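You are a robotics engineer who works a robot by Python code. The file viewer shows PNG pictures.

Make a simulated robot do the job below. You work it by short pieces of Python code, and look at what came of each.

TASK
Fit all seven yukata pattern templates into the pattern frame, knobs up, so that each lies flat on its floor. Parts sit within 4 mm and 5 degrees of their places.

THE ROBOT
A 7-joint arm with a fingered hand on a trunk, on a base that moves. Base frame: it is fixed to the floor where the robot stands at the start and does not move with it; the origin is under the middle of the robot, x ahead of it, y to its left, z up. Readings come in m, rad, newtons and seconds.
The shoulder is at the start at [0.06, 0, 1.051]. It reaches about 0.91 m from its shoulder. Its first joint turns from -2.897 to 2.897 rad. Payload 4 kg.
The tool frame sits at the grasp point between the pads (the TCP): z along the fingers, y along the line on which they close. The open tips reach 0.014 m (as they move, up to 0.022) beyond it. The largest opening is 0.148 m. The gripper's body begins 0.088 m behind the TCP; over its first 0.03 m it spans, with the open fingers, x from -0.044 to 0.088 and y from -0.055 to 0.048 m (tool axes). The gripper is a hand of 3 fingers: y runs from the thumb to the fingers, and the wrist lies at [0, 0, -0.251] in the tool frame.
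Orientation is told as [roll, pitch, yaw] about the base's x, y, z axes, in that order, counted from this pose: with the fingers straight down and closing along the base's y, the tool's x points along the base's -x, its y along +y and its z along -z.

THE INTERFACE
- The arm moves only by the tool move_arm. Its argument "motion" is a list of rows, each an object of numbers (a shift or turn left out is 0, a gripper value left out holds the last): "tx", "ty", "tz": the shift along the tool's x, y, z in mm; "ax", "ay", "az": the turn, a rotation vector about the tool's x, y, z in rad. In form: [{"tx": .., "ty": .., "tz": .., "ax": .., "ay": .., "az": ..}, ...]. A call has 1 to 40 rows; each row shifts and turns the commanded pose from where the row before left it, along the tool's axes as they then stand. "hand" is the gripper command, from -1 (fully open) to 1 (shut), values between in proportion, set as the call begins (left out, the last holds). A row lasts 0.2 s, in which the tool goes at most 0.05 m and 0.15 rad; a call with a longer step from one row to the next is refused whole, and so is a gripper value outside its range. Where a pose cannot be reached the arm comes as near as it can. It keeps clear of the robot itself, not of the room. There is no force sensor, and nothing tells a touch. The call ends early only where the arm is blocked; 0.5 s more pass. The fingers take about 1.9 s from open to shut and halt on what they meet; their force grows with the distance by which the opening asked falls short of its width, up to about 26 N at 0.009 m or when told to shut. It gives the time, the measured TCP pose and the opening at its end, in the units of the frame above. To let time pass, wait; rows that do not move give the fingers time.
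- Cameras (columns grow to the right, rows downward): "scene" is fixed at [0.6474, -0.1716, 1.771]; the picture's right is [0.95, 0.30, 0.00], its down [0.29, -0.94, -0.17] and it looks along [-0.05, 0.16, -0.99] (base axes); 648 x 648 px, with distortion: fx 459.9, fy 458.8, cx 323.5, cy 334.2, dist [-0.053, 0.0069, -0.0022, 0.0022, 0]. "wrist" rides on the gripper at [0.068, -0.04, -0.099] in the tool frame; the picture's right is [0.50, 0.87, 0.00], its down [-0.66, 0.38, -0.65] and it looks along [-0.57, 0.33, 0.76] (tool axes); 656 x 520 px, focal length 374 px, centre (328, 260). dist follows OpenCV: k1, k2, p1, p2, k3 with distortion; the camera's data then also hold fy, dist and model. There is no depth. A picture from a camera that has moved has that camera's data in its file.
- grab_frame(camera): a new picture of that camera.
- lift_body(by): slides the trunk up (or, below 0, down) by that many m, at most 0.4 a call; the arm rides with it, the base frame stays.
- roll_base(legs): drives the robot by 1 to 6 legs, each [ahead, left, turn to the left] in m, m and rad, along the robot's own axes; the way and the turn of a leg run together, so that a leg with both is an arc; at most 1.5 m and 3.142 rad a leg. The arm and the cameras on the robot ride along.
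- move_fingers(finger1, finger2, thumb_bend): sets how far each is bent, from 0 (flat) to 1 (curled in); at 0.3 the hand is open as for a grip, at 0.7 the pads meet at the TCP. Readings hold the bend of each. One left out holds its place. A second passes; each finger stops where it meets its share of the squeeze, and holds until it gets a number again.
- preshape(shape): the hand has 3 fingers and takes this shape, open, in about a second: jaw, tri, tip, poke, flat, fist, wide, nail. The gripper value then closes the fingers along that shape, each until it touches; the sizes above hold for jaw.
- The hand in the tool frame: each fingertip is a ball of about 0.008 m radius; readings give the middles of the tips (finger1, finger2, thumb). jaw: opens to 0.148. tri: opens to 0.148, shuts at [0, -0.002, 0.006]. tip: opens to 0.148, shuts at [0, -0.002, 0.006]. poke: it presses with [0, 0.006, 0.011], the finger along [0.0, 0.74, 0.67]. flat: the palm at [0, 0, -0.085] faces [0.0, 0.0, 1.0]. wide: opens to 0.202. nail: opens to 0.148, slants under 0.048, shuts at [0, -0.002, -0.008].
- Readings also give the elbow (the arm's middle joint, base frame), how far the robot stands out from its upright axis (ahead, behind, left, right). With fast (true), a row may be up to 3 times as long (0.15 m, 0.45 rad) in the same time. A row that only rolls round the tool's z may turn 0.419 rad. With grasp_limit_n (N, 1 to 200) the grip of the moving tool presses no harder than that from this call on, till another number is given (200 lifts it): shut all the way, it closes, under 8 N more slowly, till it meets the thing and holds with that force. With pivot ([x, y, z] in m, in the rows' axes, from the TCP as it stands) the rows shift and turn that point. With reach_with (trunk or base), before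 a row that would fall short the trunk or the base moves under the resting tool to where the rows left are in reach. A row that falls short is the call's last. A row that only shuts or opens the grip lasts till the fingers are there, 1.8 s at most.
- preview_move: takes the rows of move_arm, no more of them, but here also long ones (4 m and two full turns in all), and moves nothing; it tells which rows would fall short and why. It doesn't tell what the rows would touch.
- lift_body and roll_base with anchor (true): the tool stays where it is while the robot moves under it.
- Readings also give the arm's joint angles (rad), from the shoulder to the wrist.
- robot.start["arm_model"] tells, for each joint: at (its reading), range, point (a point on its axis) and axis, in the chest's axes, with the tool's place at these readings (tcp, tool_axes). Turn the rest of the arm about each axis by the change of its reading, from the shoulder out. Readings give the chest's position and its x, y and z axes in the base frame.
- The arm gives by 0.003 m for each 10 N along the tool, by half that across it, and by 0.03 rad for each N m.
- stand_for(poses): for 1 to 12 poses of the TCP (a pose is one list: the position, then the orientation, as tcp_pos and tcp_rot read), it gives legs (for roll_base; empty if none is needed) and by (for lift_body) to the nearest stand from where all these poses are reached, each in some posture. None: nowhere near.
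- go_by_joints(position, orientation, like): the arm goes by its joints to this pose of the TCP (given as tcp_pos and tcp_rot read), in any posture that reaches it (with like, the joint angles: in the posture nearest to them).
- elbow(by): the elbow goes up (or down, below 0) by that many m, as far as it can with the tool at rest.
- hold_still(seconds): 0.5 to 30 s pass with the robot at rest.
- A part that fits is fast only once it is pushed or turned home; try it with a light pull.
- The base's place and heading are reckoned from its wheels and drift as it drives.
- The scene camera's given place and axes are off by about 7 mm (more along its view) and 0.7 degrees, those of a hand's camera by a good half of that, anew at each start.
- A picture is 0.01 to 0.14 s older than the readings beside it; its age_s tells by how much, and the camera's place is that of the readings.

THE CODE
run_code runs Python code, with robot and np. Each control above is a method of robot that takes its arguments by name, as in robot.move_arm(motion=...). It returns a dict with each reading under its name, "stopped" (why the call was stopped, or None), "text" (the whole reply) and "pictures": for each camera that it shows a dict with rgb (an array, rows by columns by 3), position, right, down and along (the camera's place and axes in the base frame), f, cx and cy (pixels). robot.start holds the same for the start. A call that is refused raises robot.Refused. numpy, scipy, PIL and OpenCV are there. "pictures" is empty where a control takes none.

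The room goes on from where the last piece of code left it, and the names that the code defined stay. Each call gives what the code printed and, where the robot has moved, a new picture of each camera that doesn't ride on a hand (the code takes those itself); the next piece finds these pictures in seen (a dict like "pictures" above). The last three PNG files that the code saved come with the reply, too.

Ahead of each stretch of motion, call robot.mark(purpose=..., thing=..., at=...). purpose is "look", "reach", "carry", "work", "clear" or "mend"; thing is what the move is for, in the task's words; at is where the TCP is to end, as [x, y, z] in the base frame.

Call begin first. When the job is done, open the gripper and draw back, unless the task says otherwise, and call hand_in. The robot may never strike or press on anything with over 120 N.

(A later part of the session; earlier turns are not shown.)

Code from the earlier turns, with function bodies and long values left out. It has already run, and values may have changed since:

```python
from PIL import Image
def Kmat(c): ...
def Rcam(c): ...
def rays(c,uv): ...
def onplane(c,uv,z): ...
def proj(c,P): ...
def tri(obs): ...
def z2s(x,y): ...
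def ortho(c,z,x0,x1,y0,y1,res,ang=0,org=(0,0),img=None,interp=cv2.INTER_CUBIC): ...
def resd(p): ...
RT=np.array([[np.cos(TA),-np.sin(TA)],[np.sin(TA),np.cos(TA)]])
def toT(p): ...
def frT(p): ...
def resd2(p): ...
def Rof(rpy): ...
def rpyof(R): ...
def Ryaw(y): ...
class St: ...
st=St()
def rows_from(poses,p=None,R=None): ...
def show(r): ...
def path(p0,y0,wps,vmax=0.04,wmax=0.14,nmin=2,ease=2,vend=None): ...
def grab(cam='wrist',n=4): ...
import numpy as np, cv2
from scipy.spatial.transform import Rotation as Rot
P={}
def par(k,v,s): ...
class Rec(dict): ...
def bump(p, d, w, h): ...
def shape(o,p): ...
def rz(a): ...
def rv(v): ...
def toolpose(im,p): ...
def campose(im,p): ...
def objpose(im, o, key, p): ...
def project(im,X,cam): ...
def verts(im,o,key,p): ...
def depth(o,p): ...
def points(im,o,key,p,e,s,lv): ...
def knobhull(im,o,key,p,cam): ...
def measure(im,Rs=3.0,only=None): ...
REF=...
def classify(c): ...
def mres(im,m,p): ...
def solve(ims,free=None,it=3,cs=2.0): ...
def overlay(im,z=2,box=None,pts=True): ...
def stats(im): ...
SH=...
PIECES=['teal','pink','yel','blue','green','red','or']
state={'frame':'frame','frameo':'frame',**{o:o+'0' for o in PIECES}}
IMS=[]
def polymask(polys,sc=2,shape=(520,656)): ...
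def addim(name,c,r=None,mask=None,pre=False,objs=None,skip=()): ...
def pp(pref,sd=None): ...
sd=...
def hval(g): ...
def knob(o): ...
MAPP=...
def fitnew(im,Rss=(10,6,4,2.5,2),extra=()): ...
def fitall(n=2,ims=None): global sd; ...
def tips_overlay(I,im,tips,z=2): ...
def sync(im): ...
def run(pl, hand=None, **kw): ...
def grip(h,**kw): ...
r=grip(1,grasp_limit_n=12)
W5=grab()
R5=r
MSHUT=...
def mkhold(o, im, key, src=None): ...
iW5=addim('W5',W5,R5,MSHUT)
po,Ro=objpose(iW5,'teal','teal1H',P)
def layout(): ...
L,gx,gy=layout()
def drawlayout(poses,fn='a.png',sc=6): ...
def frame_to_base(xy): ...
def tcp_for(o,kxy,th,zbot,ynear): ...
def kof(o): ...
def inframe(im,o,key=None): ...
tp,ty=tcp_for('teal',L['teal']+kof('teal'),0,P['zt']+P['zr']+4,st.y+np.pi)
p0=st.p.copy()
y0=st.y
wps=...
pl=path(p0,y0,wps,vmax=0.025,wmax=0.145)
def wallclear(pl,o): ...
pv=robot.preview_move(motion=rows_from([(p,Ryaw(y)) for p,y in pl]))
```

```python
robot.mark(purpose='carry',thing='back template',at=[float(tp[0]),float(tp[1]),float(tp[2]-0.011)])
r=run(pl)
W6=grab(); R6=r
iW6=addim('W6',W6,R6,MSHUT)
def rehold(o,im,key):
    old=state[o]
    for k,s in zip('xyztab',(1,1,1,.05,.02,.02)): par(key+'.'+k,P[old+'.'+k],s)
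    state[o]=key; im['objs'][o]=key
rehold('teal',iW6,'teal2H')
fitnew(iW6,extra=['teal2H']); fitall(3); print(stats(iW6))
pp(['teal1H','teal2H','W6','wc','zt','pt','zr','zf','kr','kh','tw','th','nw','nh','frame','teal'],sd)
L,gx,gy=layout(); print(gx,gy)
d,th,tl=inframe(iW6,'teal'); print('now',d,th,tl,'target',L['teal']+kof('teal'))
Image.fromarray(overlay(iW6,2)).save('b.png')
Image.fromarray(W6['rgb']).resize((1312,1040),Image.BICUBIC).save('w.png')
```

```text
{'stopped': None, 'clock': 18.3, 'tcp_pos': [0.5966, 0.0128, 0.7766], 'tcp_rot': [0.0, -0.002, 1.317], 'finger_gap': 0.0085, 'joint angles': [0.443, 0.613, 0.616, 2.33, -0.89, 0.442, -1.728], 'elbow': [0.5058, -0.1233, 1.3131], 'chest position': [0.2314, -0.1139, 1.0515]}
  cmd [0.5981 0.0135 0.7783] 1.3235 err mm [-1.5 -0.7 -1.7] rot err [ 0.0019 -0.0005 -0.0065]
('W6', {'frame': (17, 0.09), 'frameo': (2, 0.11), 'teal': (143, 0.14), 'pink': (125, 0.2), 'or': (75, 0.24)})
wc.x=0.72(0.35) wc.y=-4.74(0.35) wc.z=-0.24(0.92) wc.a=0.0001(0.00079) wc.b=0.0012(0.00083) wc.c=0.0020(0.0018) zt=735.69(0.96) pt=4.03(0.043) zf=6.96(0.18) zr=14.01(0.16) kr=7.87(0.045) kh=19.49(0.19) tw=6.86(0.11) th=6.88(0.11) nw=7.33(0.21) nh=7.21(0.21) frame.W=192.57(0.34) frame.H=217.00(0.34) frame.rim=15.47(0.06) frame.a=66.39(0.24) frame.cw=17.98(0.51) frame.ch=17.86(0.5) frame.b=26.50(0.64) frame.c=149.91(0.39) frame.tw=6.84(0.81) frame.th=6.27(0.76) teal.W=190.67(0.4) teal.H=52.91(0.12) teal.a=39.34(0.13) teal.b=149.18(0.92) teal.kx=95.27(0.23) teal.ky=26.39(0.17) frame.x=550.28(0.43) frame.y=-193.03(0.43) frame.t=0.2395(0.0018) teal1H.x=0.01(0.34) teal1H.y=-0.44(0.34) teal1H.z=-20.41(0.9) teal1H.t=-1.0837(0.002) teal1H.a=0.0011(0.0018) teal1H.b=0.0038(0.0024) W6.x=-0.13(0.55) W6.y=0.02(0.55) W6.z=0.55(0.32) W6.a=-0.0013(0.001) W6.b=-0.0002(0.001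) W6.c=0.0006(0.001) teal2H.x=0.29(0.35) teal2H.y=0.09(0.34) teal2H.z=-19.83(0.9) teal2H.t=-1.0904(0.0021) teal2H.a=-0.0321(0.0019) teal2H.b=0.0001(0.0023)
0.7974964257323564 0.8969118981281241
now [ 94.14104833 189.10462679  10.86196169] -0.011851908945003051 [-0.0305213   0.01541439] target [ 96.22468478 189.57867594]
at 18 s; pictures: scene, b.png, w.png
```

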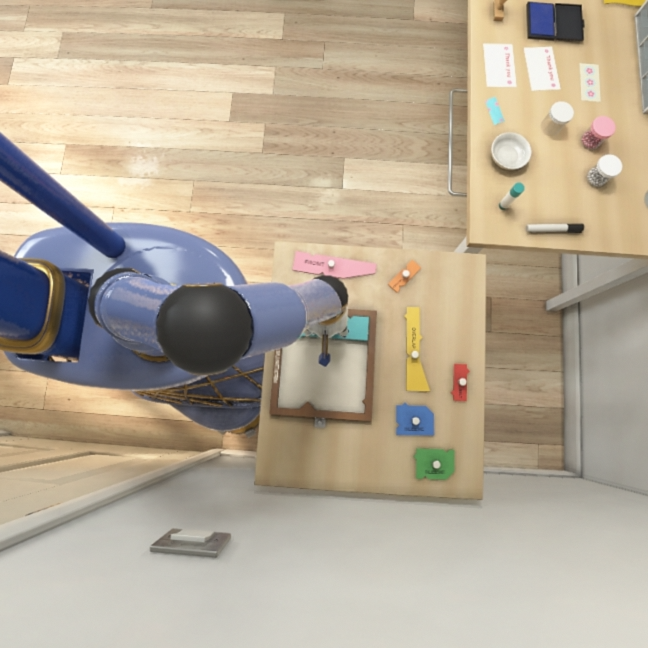

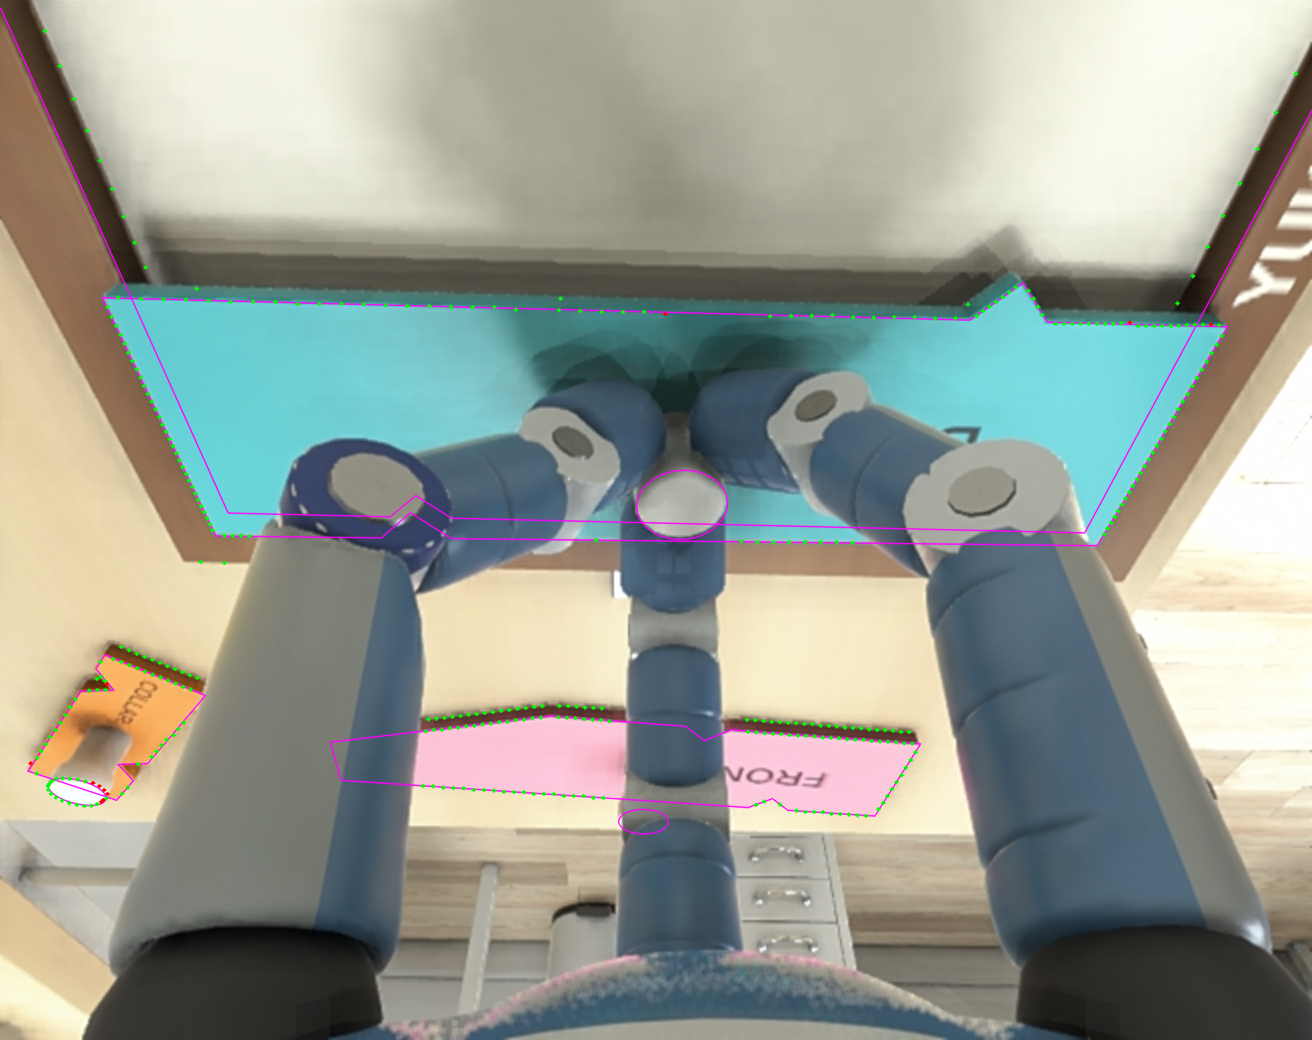

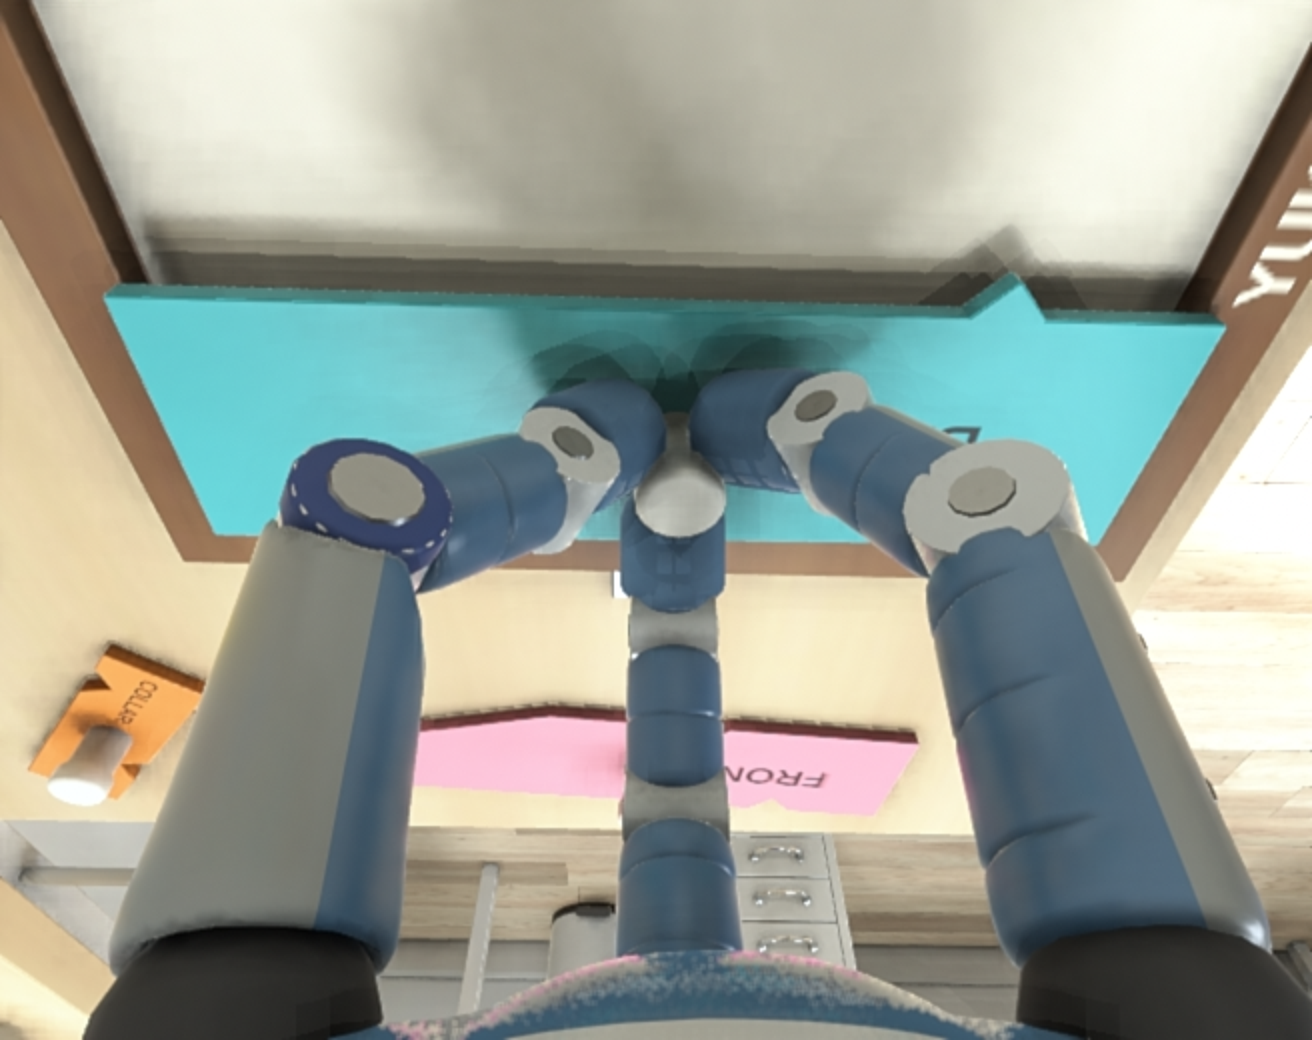

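```python
EXTRA=[('frame',(150,115,95)),('frame',(175,128,90)),('frame',(120,85,65)),('pink',(255,200,222)),('teal',(105,210,215)),('yel',(255,238,110)),('or',(255,185,110)),('table',(250,238,200)),('blue',(105,155,230)),('green',(125,200,120)),('red',(240,100,90))]
RK=list(REF)+[e[0] for e in EXTRA]; RV=np.array([REF[k] for k in REF]+[e[1] for e in EXTRA],float)
GL=np.array([.8 if k in('table','white') else .62 for k in RK])
def classify(c):
    g=np.clip(RV@c/np.sum(RV*RV,axis=1),GL,1.3)
    return RK[int(np.argmin(np.linalg.norm(RV*g[:,None]-c,axis=1)))]
fitall(3)
for im in IMS: print(stats(im))
pp(['teal2H','W6','wc','zt','pt','zr','zf','frame','teal'],sd)
L,gx,gy=layout(); print(gx,gy)
d,th,tl=inframe(iW6,'teal'); print('now',d,th,tl,'target',L['teal']+kof('teal'))
Image.fromarray(overlay(iW6,2)).save('b.png')
```

```text
('S0', {'frameo': (159, 0.17), 'teal': (140, 0.13), 'pink': (122, 0.32), 'yel': (120, 0.15), 'blue': (79, 0.16), 'green': (74, 0.25), 'red': (57, 0.15), 'or': (40, 0.2)})
('W2', {'frame': (278, 0.14), 'frameo': (118, 0.07), 'teal': (131, 0.11), 'yel': (121, 0.09), 'blue': (73, 0.16), 'green': (66, 0.12)})
('W1', {'frame': (124, 0.12), 'frameo': (141, 0.08), 'teal': (24, 0.1)})
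('W0', {'frame': (78, 0.2), 'frameo': (134, 0.14), 'teal': (65, 0.16), 'pink': (57, 0.15), 'yel': (43, 0.14), 'blue': (35, 0.1), 'green': (28, 0.13), 'red': (32, 0.25), 'or': (32, 0.17)})
('W3', {'frameo': (30, 0.38), 'teal': (182, 0.14), 'blue': (52, 0.11), 'green': (56, 0.09)})
('W4', {'teal': (206, 0.1)})
('W5', {'teal': (217, 0.08)})
('W6', {'frame': (30, 0.32), 'frameo': (13, 0.08), 'teal': (142, 0.14), 'pink': (125, 0.2), 'or': (75, 0.23)})
wc.x=0.66(0.33) wc.y=-4.69(0.34) wc.z=-0.16(0.92) wc.a=0.0001(0.00079) wc.b=0.0010(0.0008) wc.c=0.0023(0.0018) zt=735.75(0.96) pt=4.02(0.043) zf=6.69(0.16) zr=14.04(0.15) frame.W=192.65(0.33) frame.H=217.01(0.33) frame.rim=15.44(0.055) frame.a=66.44(0.24) frame.cw=17.94(0.51) frame.ch=17.83(0.5) frame.b=26.51(0.6) frame.c=150.47(0.36) frame.tw=6.48(0.7) frame.th=7.31(0.75) teal.W=190.55(0.4) teal.H=52.88(0.12) teal.a=39.32(0.13) teal.b=149.14(0.91) teal.kx=95.21(0.23) teal.ky=26.39(0.17) frame.x=550.21(0.42) frame.y=-193.13(0.42) frame.t=0.2393(0.0018) W6.x=-0.14(0.55) W6.y=0.02(0.54) W6.z=0.38(0.31) W6.a=-0.0007(0.00096) W6.b=-0.0002(0.00099) W6.c=0.0003(0.00095) teal2H.x=0.35(0.33) teal2H.y=0.11(0.33) teal2H.z=-19.82(0.9) teal2H.t=-1.0907(0.0021) teal2H.a=-0.0321(0.0019) teal2H.b=-0.0000(0.0023)
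0.8430949774536032 0.9054273877570665
now [ 94.20514789 189.26836163  10.91659117] -0.012267978079748335 [-0.03073678  0.01479341] target [ 96.26430532 189.61086893]
at 18 s; pictures: b.png
```

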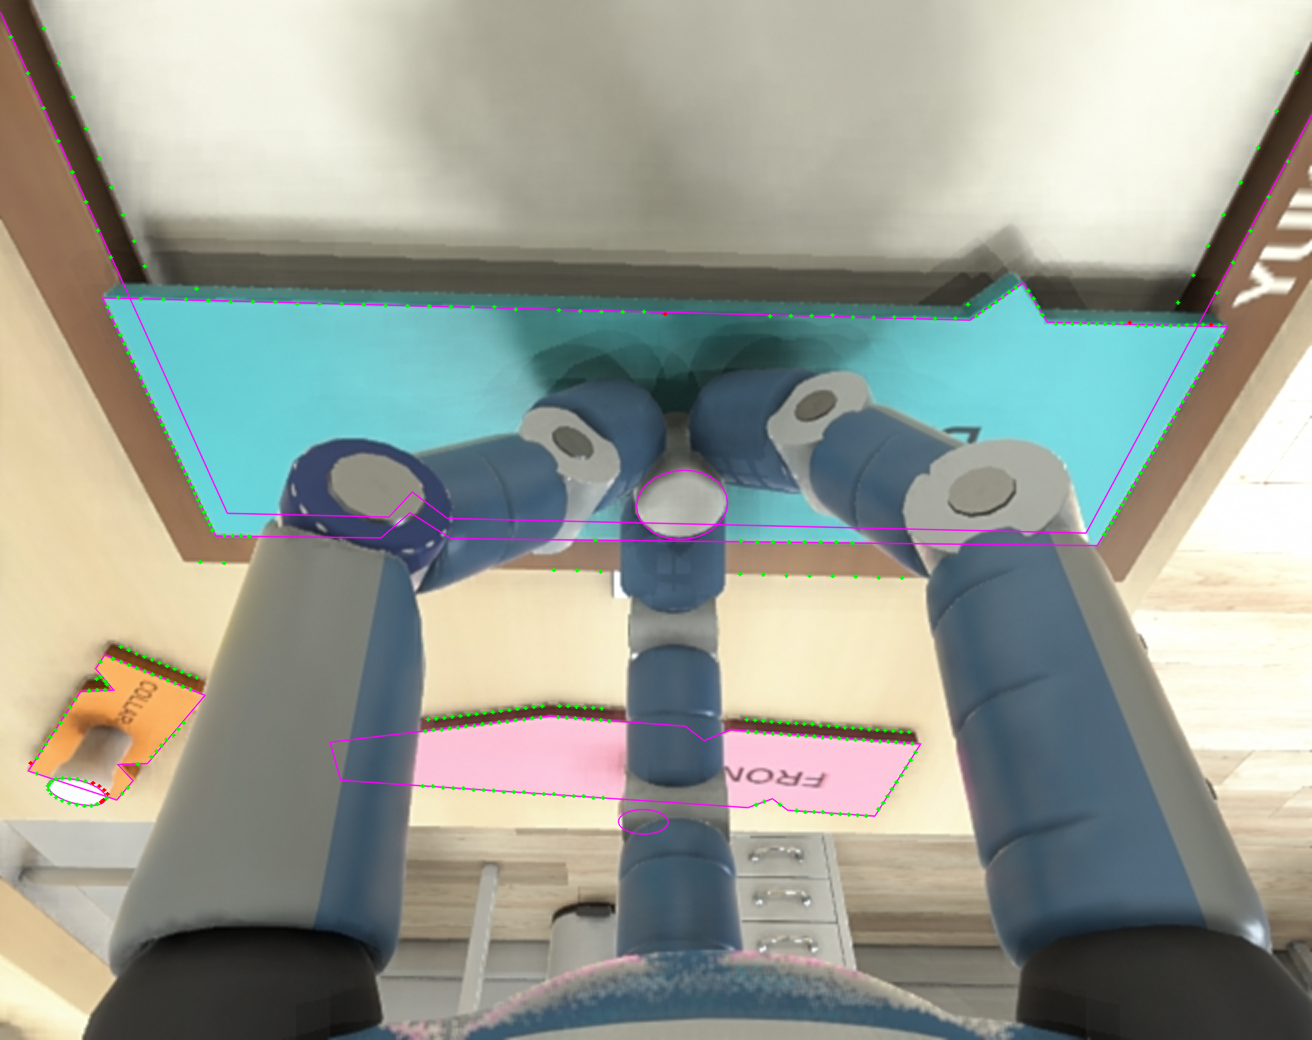

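```python
def tool_for(im,o,kxy,th,h,level=1.0):
    """tool pose that takes the held piece to knob kxy (frame), angle th, h mm over its resting height"""
    t,R=toolpose(im,P); po,Ro=objpose(im,o,im['objs'][o],P)
    Rd=rz(P['frame.t']+th); pd=np.r_[frame_to_base(kxy),P['zt']+P['zf']+P['pt']+h]
    w=Rot.from_matrix(Rd@Ro.T).as_rotvec(); w[:2]*=level; D=rv(w)
    return (pd+D@(t-po))/1000,D@R
def runposes(poses,hand=None,**kw):
    rows=rows_from(poses)
    if hand is not None: kw['hand']=float(hand)
    r=robot.move_arm(motion=rows,**kw)
    st.p,st.R=poses[-1][0].copy(),poses[-1][1]; y=rpyof(st.R)[2]; st.y=y+2*np.pi*np.round((st.y-y)/(2*np.pi)); st.last=r
    show(r); print('  cmd',np.round(st.p,4),'err mm',np.round((np.array(r['tcp_pos'])-st.p)*1000,1),'rot err',np.round(Rot.from_matrix(Rof(r['tcp_rot'])@st.R.T).as_rotvec(),4))
    return r
NI=[6]
def newim(r,mask):
    NI[0]+=1; return addim('W%d'%NI[0],grab(),r,mask)
def fitlocal(im,extra=(),Rss=(8,5,3,2.5,2,2)): fitnew(im,Rss,extra)
def check(o,r,big=False):
    im=newim(r,MSHUT); key='%s%dH'%(o,NI[0]); rehold(o,im,key)
    fitlocal(im,[key])
    if big: fitall(2,[im])
    d,th,tl=inframe(im,o); print(stats(im)); print('now',np.round(d,2),'ang',round(th,4),'tilt',np.round(tl,4),'target',np.round(TG[o],2))
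    pp([key,im['id']])
    Image.fromarray(overlay(im,2)).save('b.png'); Image.fromarray(im['c']['rgb']).resize((1312,1040),Image.BICUBIC).save('w.png')
    return im
TG={'teal':L['teal']+kof('teal')+[0,0.1]}
sync(iW6)
p1,R1_=tool_for(iW6,'teal',TG['teal'],0,9.0)
r=runposes([(p1+[0,0,0.0015],R1_),(p1,R1_)])
im=check('teal',r)
```

```text
{'stopped': None, 'clock': 18.8, 'tcp_pos': [0.6004, 0.0125, 0.7756], 'tcp_rot': [0.025, 0.006, 1.335], 'finger_gap': 0.0085, 'joint angles': [0.475, 0.644, 0.646, 2.299, -0.86, 0.485, -1.789], 'elbow': [0.5141, -0.1312, 1.301], 'chest position': [0.2315, -0.1138, 1.0515]}
  cmd [0.5994 0.0135 0.7753] err mm [ 1.  -1.   0.3] rot err [-0.0075 -0.0055  0.0051]
('W7', {'frame': (27, 0.27), 'frameo': (14, 0.1), 'teal': (144, 0.13), 'pink': (126, 0.2), 'or': (81, 0.26)})
now [ 96.18 188.59   9.16] ang 0.0035 tilt [-0.0088  0.0094] target [ 96.26 189.71]
W7.x=-1.10 W7.y=0.02 W7.z=-0.23 W7.a=0.0001 W7.b=0.0001 W7.c=-0.0005 teal7H.x=0.32 teal7H.y=0.11 teal7H.z=-19.83 teal7H.t=-1.0920 teal7H.a=-0.0385 teal7H.b=-0.0015
at 19 s; pictures: scene, b.png, w.png
```

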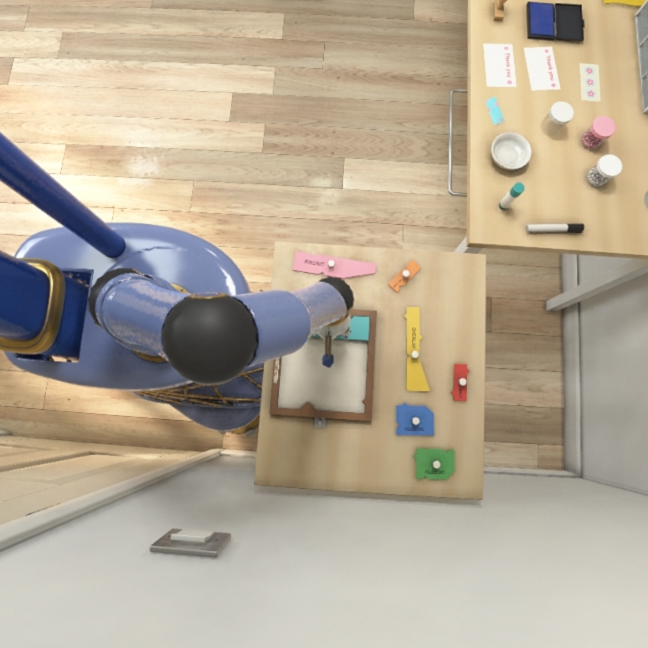

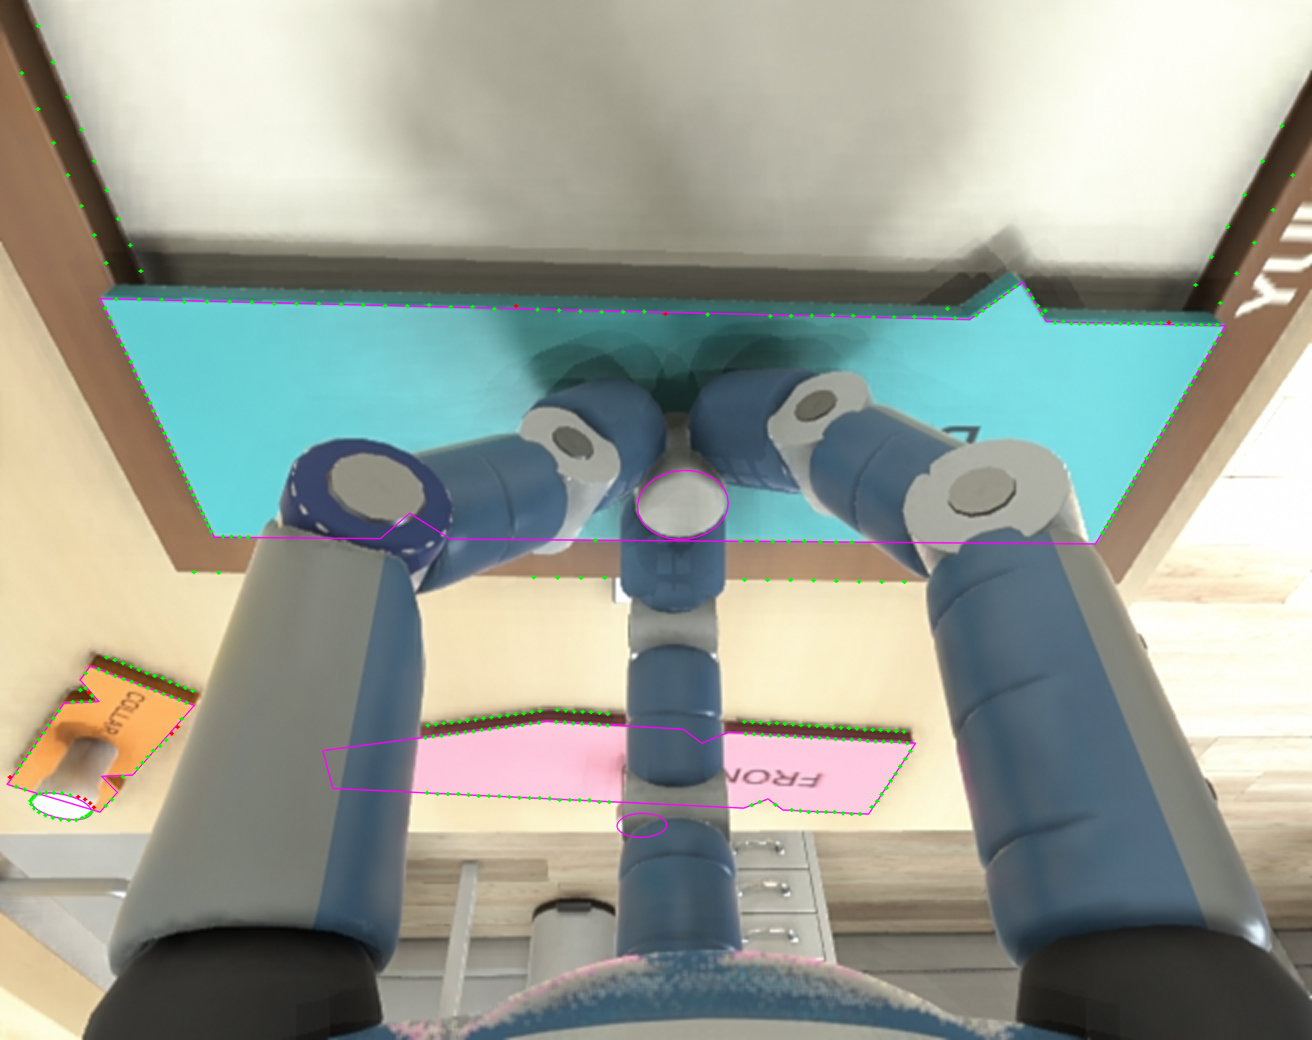

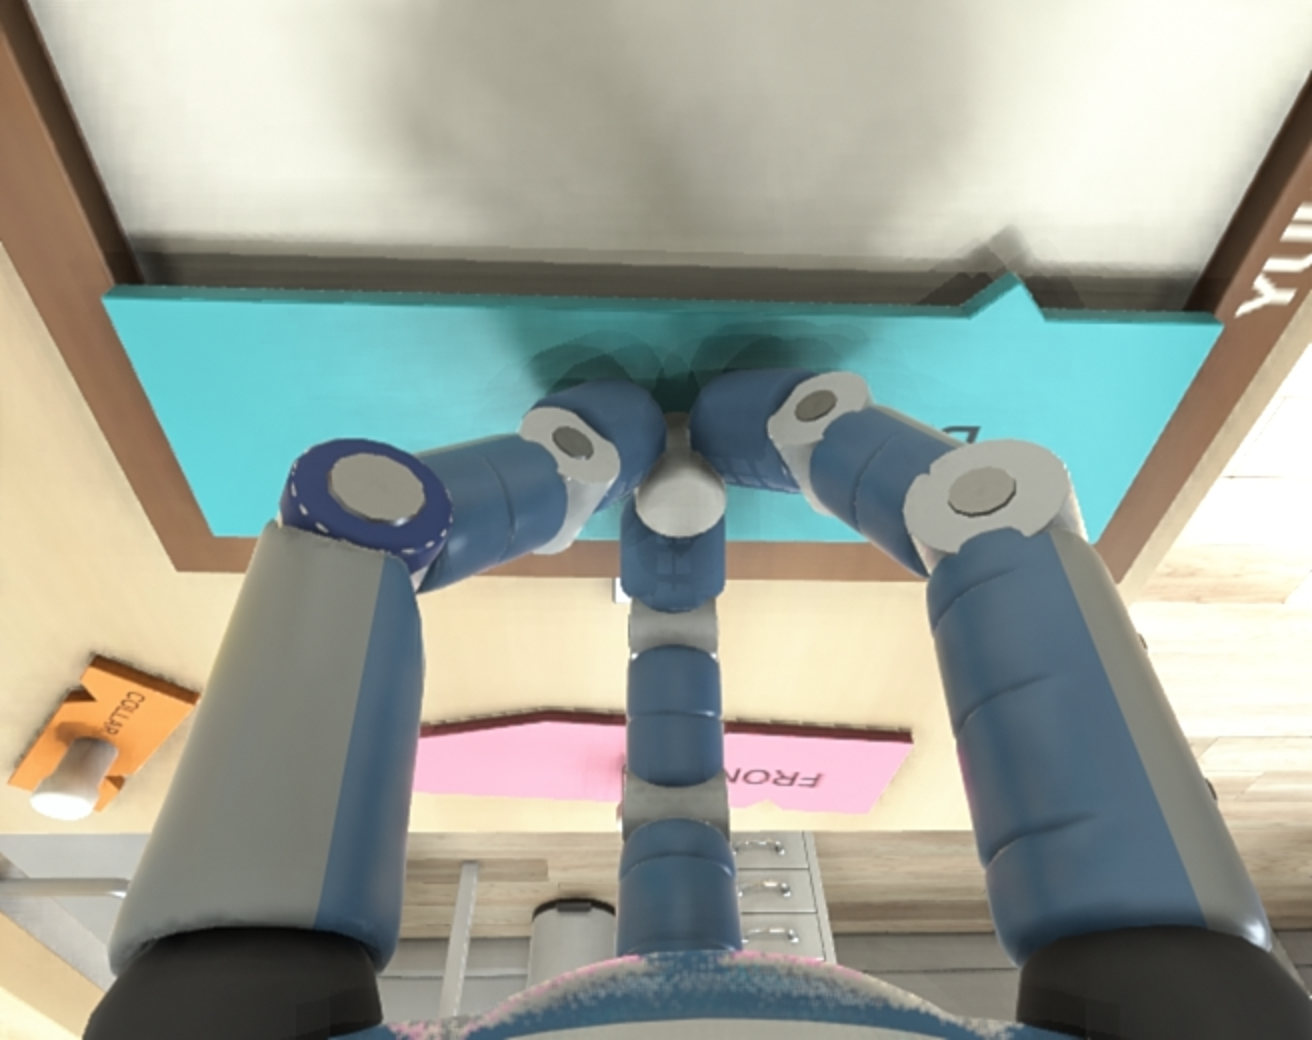

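```python
sync(im)
poses=[tool_for(im,'teal',TG['teal']+[0,dy],0,h,level=0) for dy,h in((-0.7,6.5),(-0.4,3.5),(0,1.0),(0,-0.4))]
r=runposes(poses)
im=check('teal',r)
```

```text
{'stopped': None, 'clock': 19.8, 'tcp_pos': [0.5997, 0.015, 0.7673], 'tcp_rot': [0.024, 0.005, 1.333], 'finger_gap': 0.0086, 'joint angles': [0.445, 0.661, 0.618, 2.295, -0.887, 0.464, -1.761], 'elbow': [0.5205, -0.1242, 1.2997], 'chest position': [0.2307, -0.113, 1.0528]}
  cmd [0.5993 0.0136 0.7659] err mm [0.4 1.4 1.4] rot err [ 0.0003 -0.0025  0.0018]
('W8', {'frame': (53, 0.17), 'frameo': (17, 0.12), 'teal': (208, 0.17), 'pink': (125, 0.21), 'or': (78, 0.29)})
now [ 96.31 189.97   1.73] ang 0.0018 tilt [ 0.0018 -0.0032] target [ 96.26 189.71]
W8.x=-0.76 W8.y=-0.56 W8.z=0.42 W8.a=0.0007 W8.b=0.0003 W8.c=0.0003 teal8H.x=0.14 teal8H.y=-0.22 teal8H.z=-19.67 teal8H.t=-1.0933 teal8H.a=-0.0223 teal8H.b=-0.0062
at 20 s; pictures: scene, b.png, w.png
```

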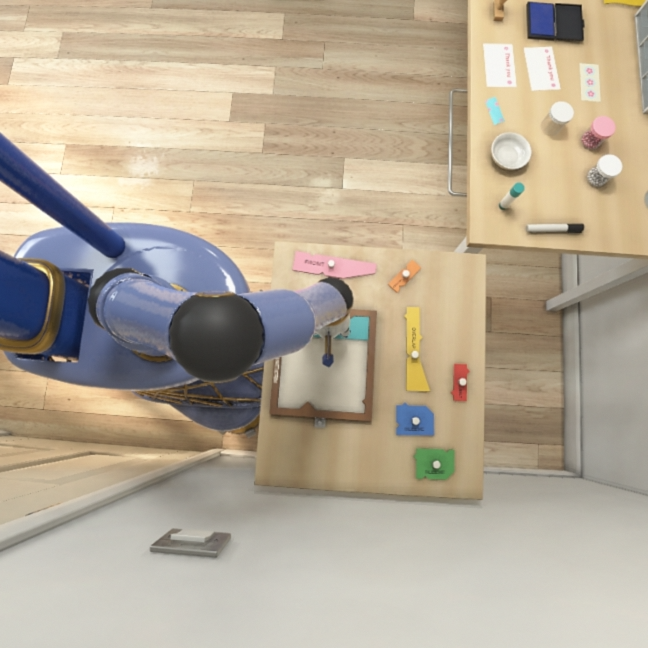

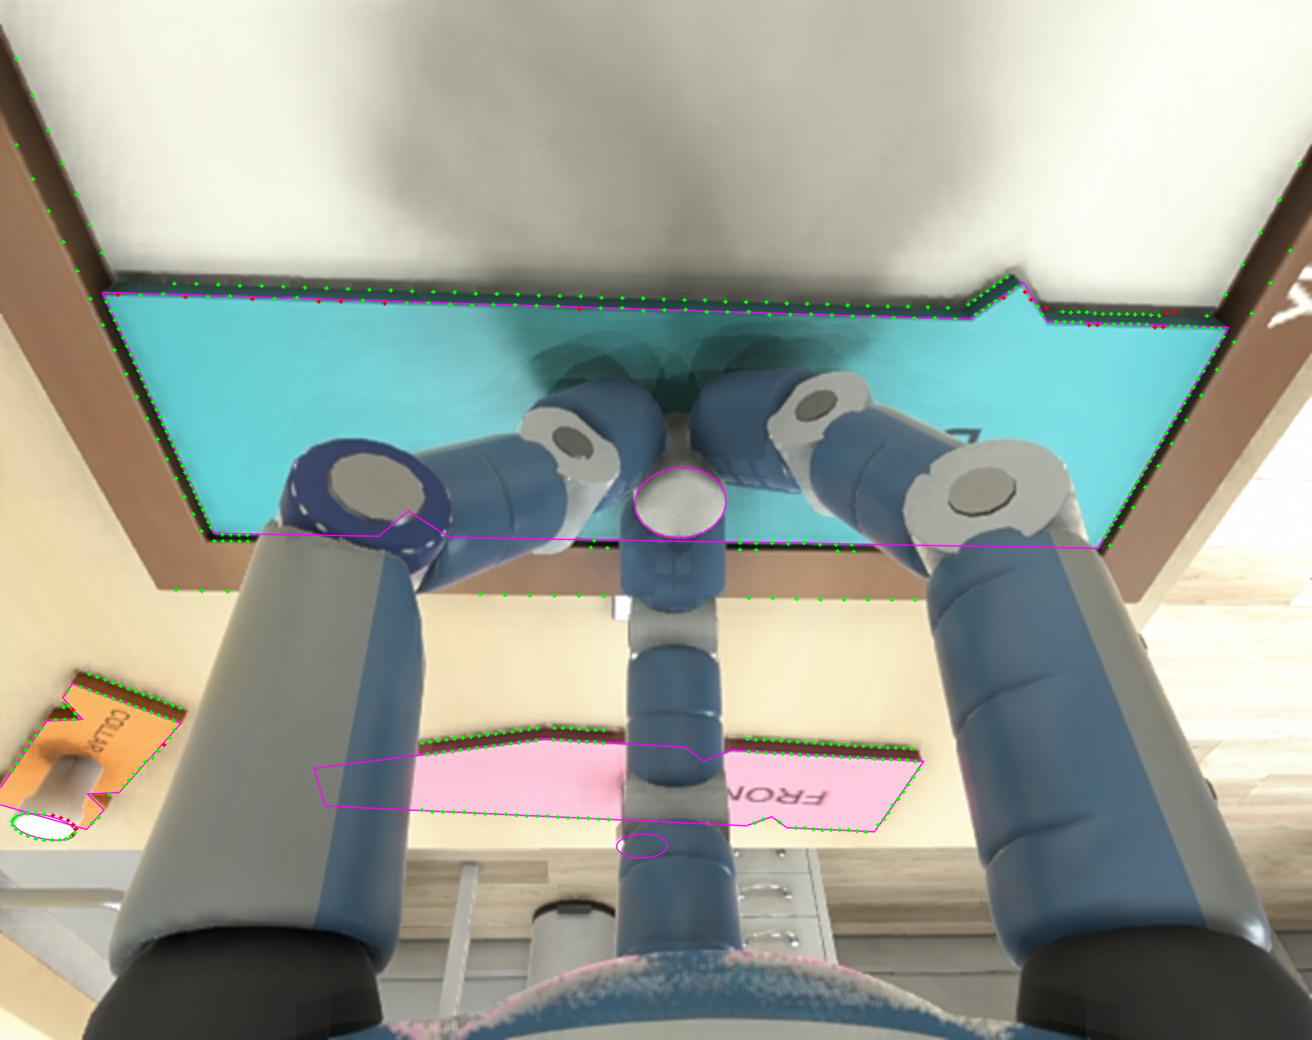

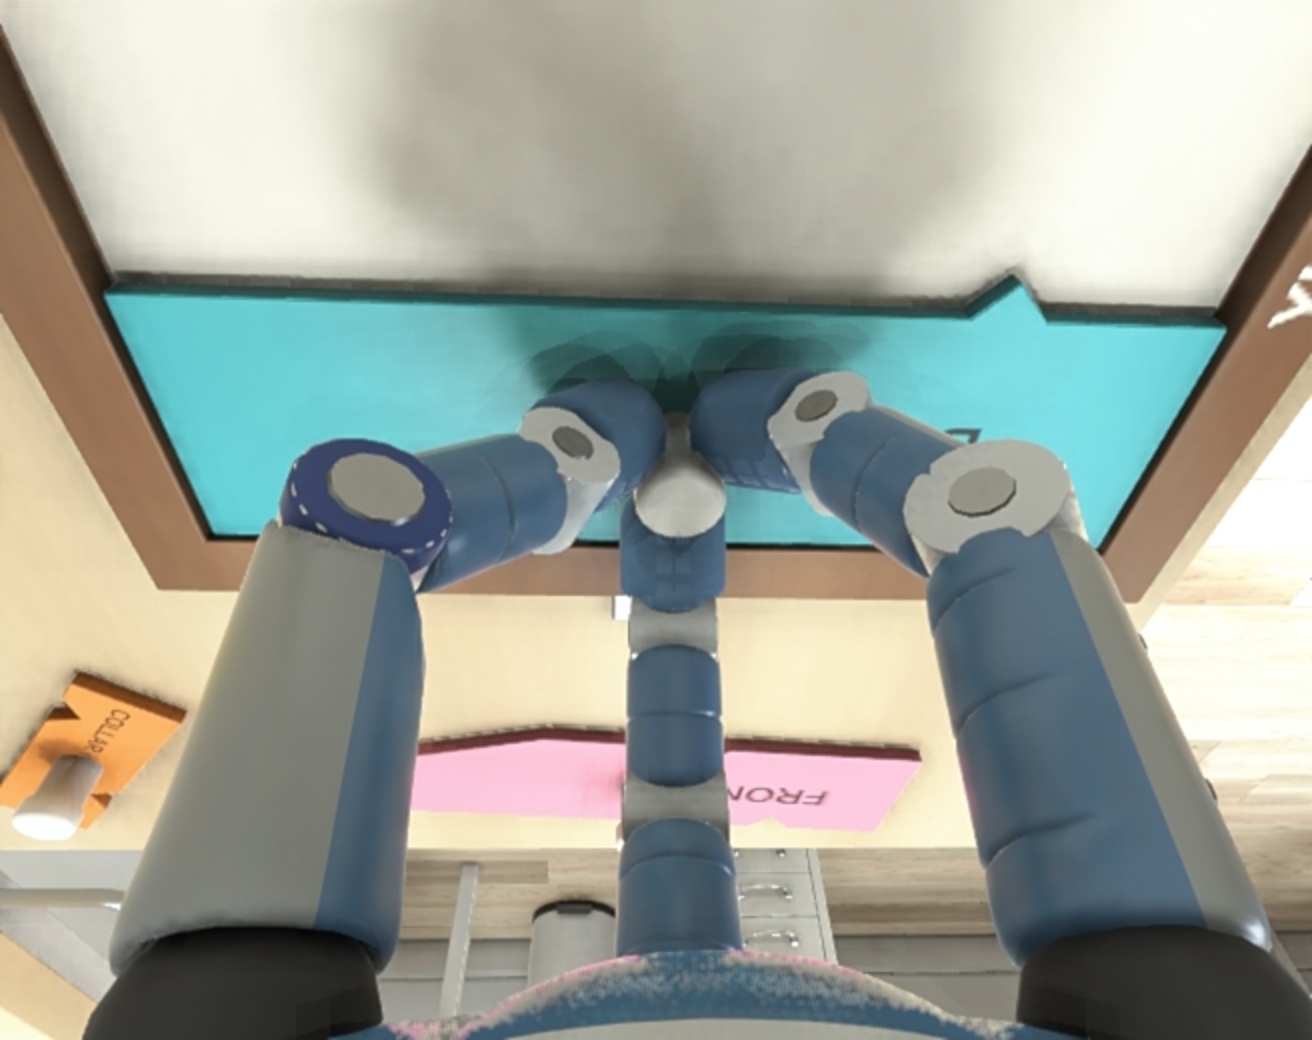

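```python
def release(o,im,gap=0.036):
    robot.mark(purpose='clear',thing=NAMES[o],at=[float(x) for x in st.p])
    po,Ro=objpose(im,o,im['objs'][o],P)
    r=grip(hval(gap))
    key='%s%dF'%(o,NI[0]+1); par(key+'.x',po[0],3);par(key+'.y',po[1],3);par(key+'.t',np.arctan2(Ro[1,0],Ro[0,0]),.05); state[o]=key
    i2=newim(r,MAPP); fitlocal(i2,[key]); return i2
NAMES={'teal':'back template','pink':'front template','yel':'overlap template','blue':'blue sleeve template','green':'green sleeve template','red':'belt template','or':'collar template'}
par('zf',8,0.5)
im=release('teal',im)
# the inner wall's foot is blurred by shade: leave it out
_measure=measure
def measure(im,Rs=3.0,only=None):
    _measure(im,Rs,only)
    for m in im['meas']:
        if m['o']=='frame': m['w']=m['w']*np.where(m['lv']>0,0.15,1)
fitall(2); print(stats(im))
pp([im['id'],'wc','zt','pt','zr','zf','frame','teal','pink','pink0'],sd)
print(inframe(im,'teal'))
Image.fromarray(overlay(im,2)).save('b.png')
```

```text
{'stopped': None, 'clock': 22.1, 'tcp_pos': [0.6002, 0.0151, 0.7676], 'tcp_rot': [0.023, 0.003, 1.334], 'finger_gap': 0.0345, 'joint angles': [0.445, 0.661, 0.618, 2.295, -0.888, 0.464, -1.761], 'elbow': [0.5205, -0.1242, 1.2997], 'chest position': [0.2307, -0.113, 1.0528]}
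  tips [[0.0229, 0.013, 0.0054], [-0.022, 0.0131, 0.0066], [0.0, -0.0245, 0.0054]]
('W9', {'frame': (44, 0.13), 'frameo': (22, 0.15), 'teal': (133, 0.21), 'pink': (143, 0.13), 'or': (46, 0.23)})
wc.x=1.01(0.24) wc.y=-4.61(0.25) wc.z=-0.28(0.6) wc.a=-0.0005(0.00068) wc.b=0.0004(0.0007) wc.c=0.0029(0.0017) zt=735.69(0.62) pt=4.18(0.031) zf=8.03(0.18) zr=14.02(0.14) frame.W=192.97(0.32) frame.H=217.19(0.3) frame.rim=15.37(0.049) frame.a=66.51(0.4) frame.cw=17.95(0.88) frame.ch=17.78(0.86) frame.b=26.74(0.68) frame.c=150.61(0.35) frame.tw=6.56(0.55) frame.th=7.39(0.69) teal.W=190.99(0.35) teal.H=53.01(0.1) teal.a=39.47(0.1) teal.b=149.30(0.91) teal.kx=95.50(0.2) teal.ky=26.47(0.16) pink.W=190.19(0.99) pink.H=47.22(0.15) pink.a=69.92(2.5) pink.k=119.83(0.49) pink.e=23.60(0.42) pink.b=39.91(0.32) pink.kx=87.39(0.54) pink.ky=25.20(0.47) pink0.x=566.83(0.65) pink0.y=155.19(0.61) pink0.t=0.1408(0.0021) frame.x=550.33(0.36) frame.y=-193.00(0.33) frame.t=0.2385(0.0017) W9.x=-0.20(0.3) W9.y=-0.28(0.3) W9.z=0.22(0.24) W9.a=-0.0001(0.00064) W9.b=-0.0003(0.00064) W9.c=0.0001(0.00065)
(array([ 97.12325465, 189.46534953,   0.        ]), np.float64(0.0019151293864460488), array([0., 0.]))
at 22 s; pictures: scene, b.png
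```

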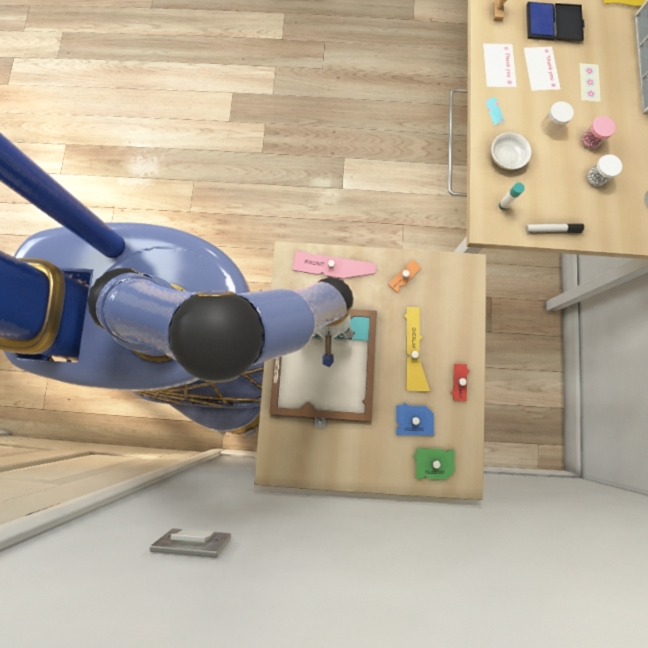

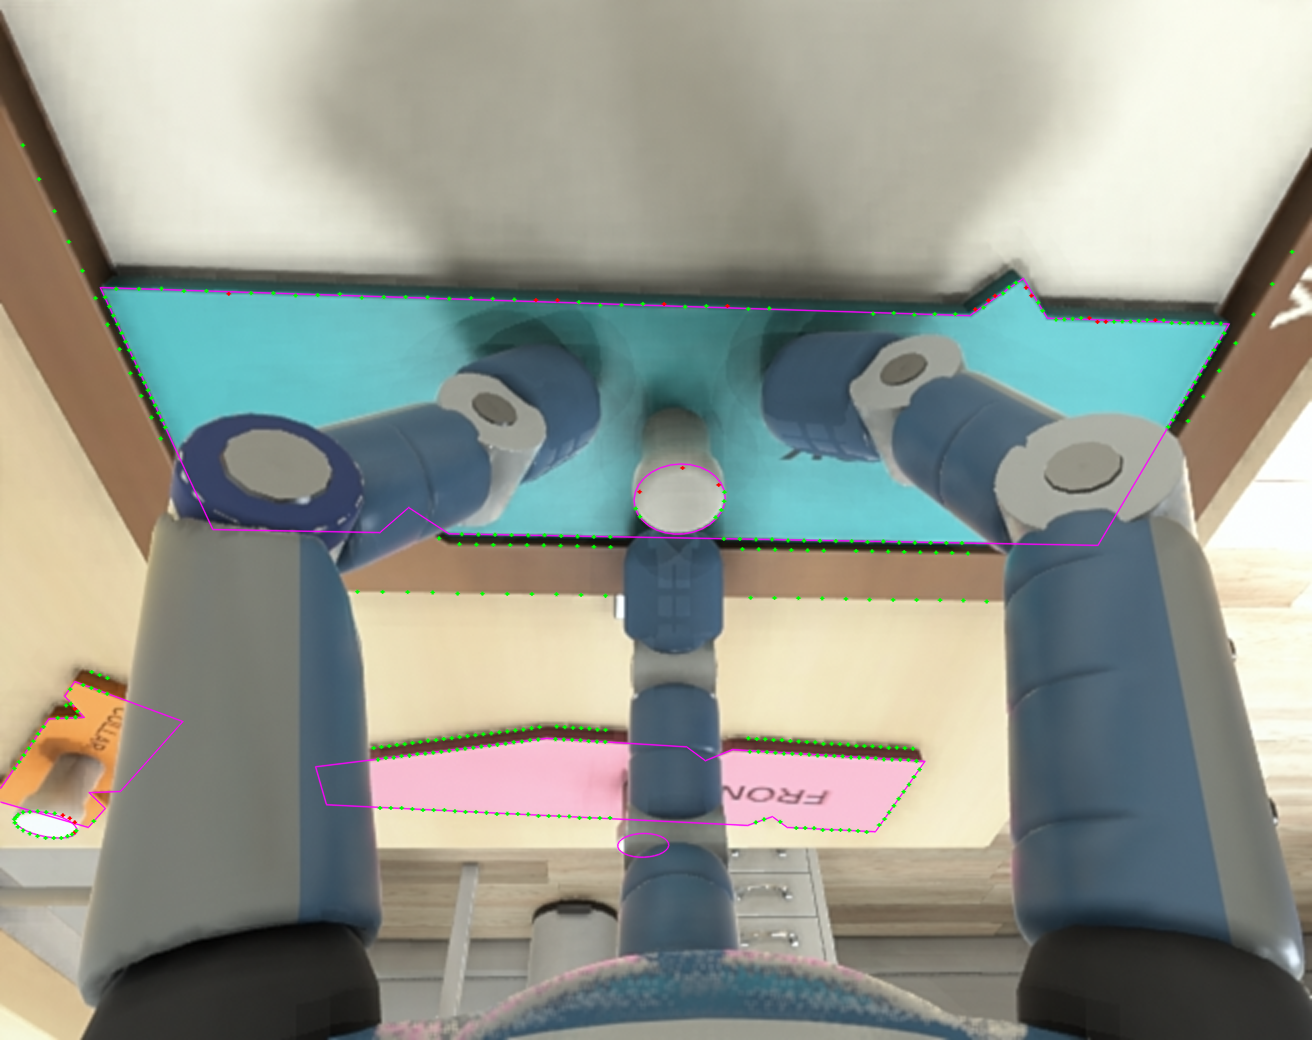

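```python
ZG=0.761
def yaw_of(phi): return np.radians(phi-30)+P['frame.t']
def reach(o,y,im,zup=0.803,gap=None,zg=None):
    sync(im); p0=st.p.copy(); y0=st.y
    g=knob(o); g[2]=zg or ZG
    dv=g-p0; dv[2]=0; D=np.linalg.norm(dv); u=dv/D; a=min(0.035,D*.25)
    up=lambda p,z:np.array([p[0],p[1],z])
    wps=[(up(p0,p0[2]+0.022),y0),(up(p0+u*a,zup),y0+(y-y0)*.12),(up(g-u*a,zup-0.002),y0+(y-y0)*.93),(up(g,g[2]+0.024),y),(g,y)]
    pl=path(p0,y0,wps,vmax=0.028,wmax=0.145)
    pv=robot.preview_move(motion=rows_from([(p,Ryaw(yy)) for p,yy in pl])); print(len(pl),pv['text'].split('\n')[0])
    assert 'every row' in pv['text'],pv['text']
    robot.mark(purpose='reach',thing=NAMES[o],at=[float(x) for x in g])
    r=run(pl,hand=None if gap is None else hval(gap))
    i2=newim(r,MAPP); fitlocal(i2); fitall(2,[i2]); print(stats(i2))
    t,R=toolpose(i2,P); print('knob-tcp',np.round(knob(o)*1000-t,2)); pp([o,state[o],i2['id']],sd)
    Image.fromarray(overlay(i2,2)).save('b.png')
    return i2
def dang(o): return (P['frame.t']-P[state[o]+'.t']+np.pi)%(2*np.pi)-np.pi
print(np.degrees([dang(o) for o in PIECES]))
im=reach('pink',yaw_of(90)-dang('pink'),im)
```

```text
[-1.09728831e-01  5.60150130e+00  8.81673956e+01 -9.25949629e+01
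 -9.16790305e+01 -6.63891001e-01 -1.39549687e+02]
10 every row is in reach
{'stopped': None, 'clock': 24.4, 'tcp_pos': [0.5693, 0.1563, 0.7597], 'tcp_rot': [0.007, 0.005, 1.181], 'finger_gap': 0.0359, 'joint angles': [-0.01, 0.733, 0.576, 2.138, -0.826, 0.511, -1.295], 'elbow': [0.525, -0.0198, 1.2812], 'chest position': [0.2309, -0.1128, 1.0527]}
  cmd [0.5668 0.1552 0.761 ] 1.188 err mm [ 2.5  1.1 -1.3] rot err [-0.002   0.0084 -0.007 ]
('W10', {'pink': (202, 0.25)})
knob-tcp [-0.4  -2.37 -1.12]
pink.W=190.92(0.47) pink.H=47.26(0.12) pink.a=69.87(2.5) pink.k=119.41(0.34) pink.e=24.02(0.15) pink.b=39.90(0.23) pink.kx=87.55(0.25) pink.ky=24.72(0.22) pink0.x=567.64(0.42) pink0.y=154.60(0.43) pink0.t=0.1390(0.0018) W10.x=-1.09(0.36) W10.y=0.54(0.34) W10.z=0.42(0.3) W10.a=0.0000(0.0012) W10.b=0.0006(0.0011) W10.c=-0.0003(0.00091)
at 24 s; pictures: scene, b.png
```

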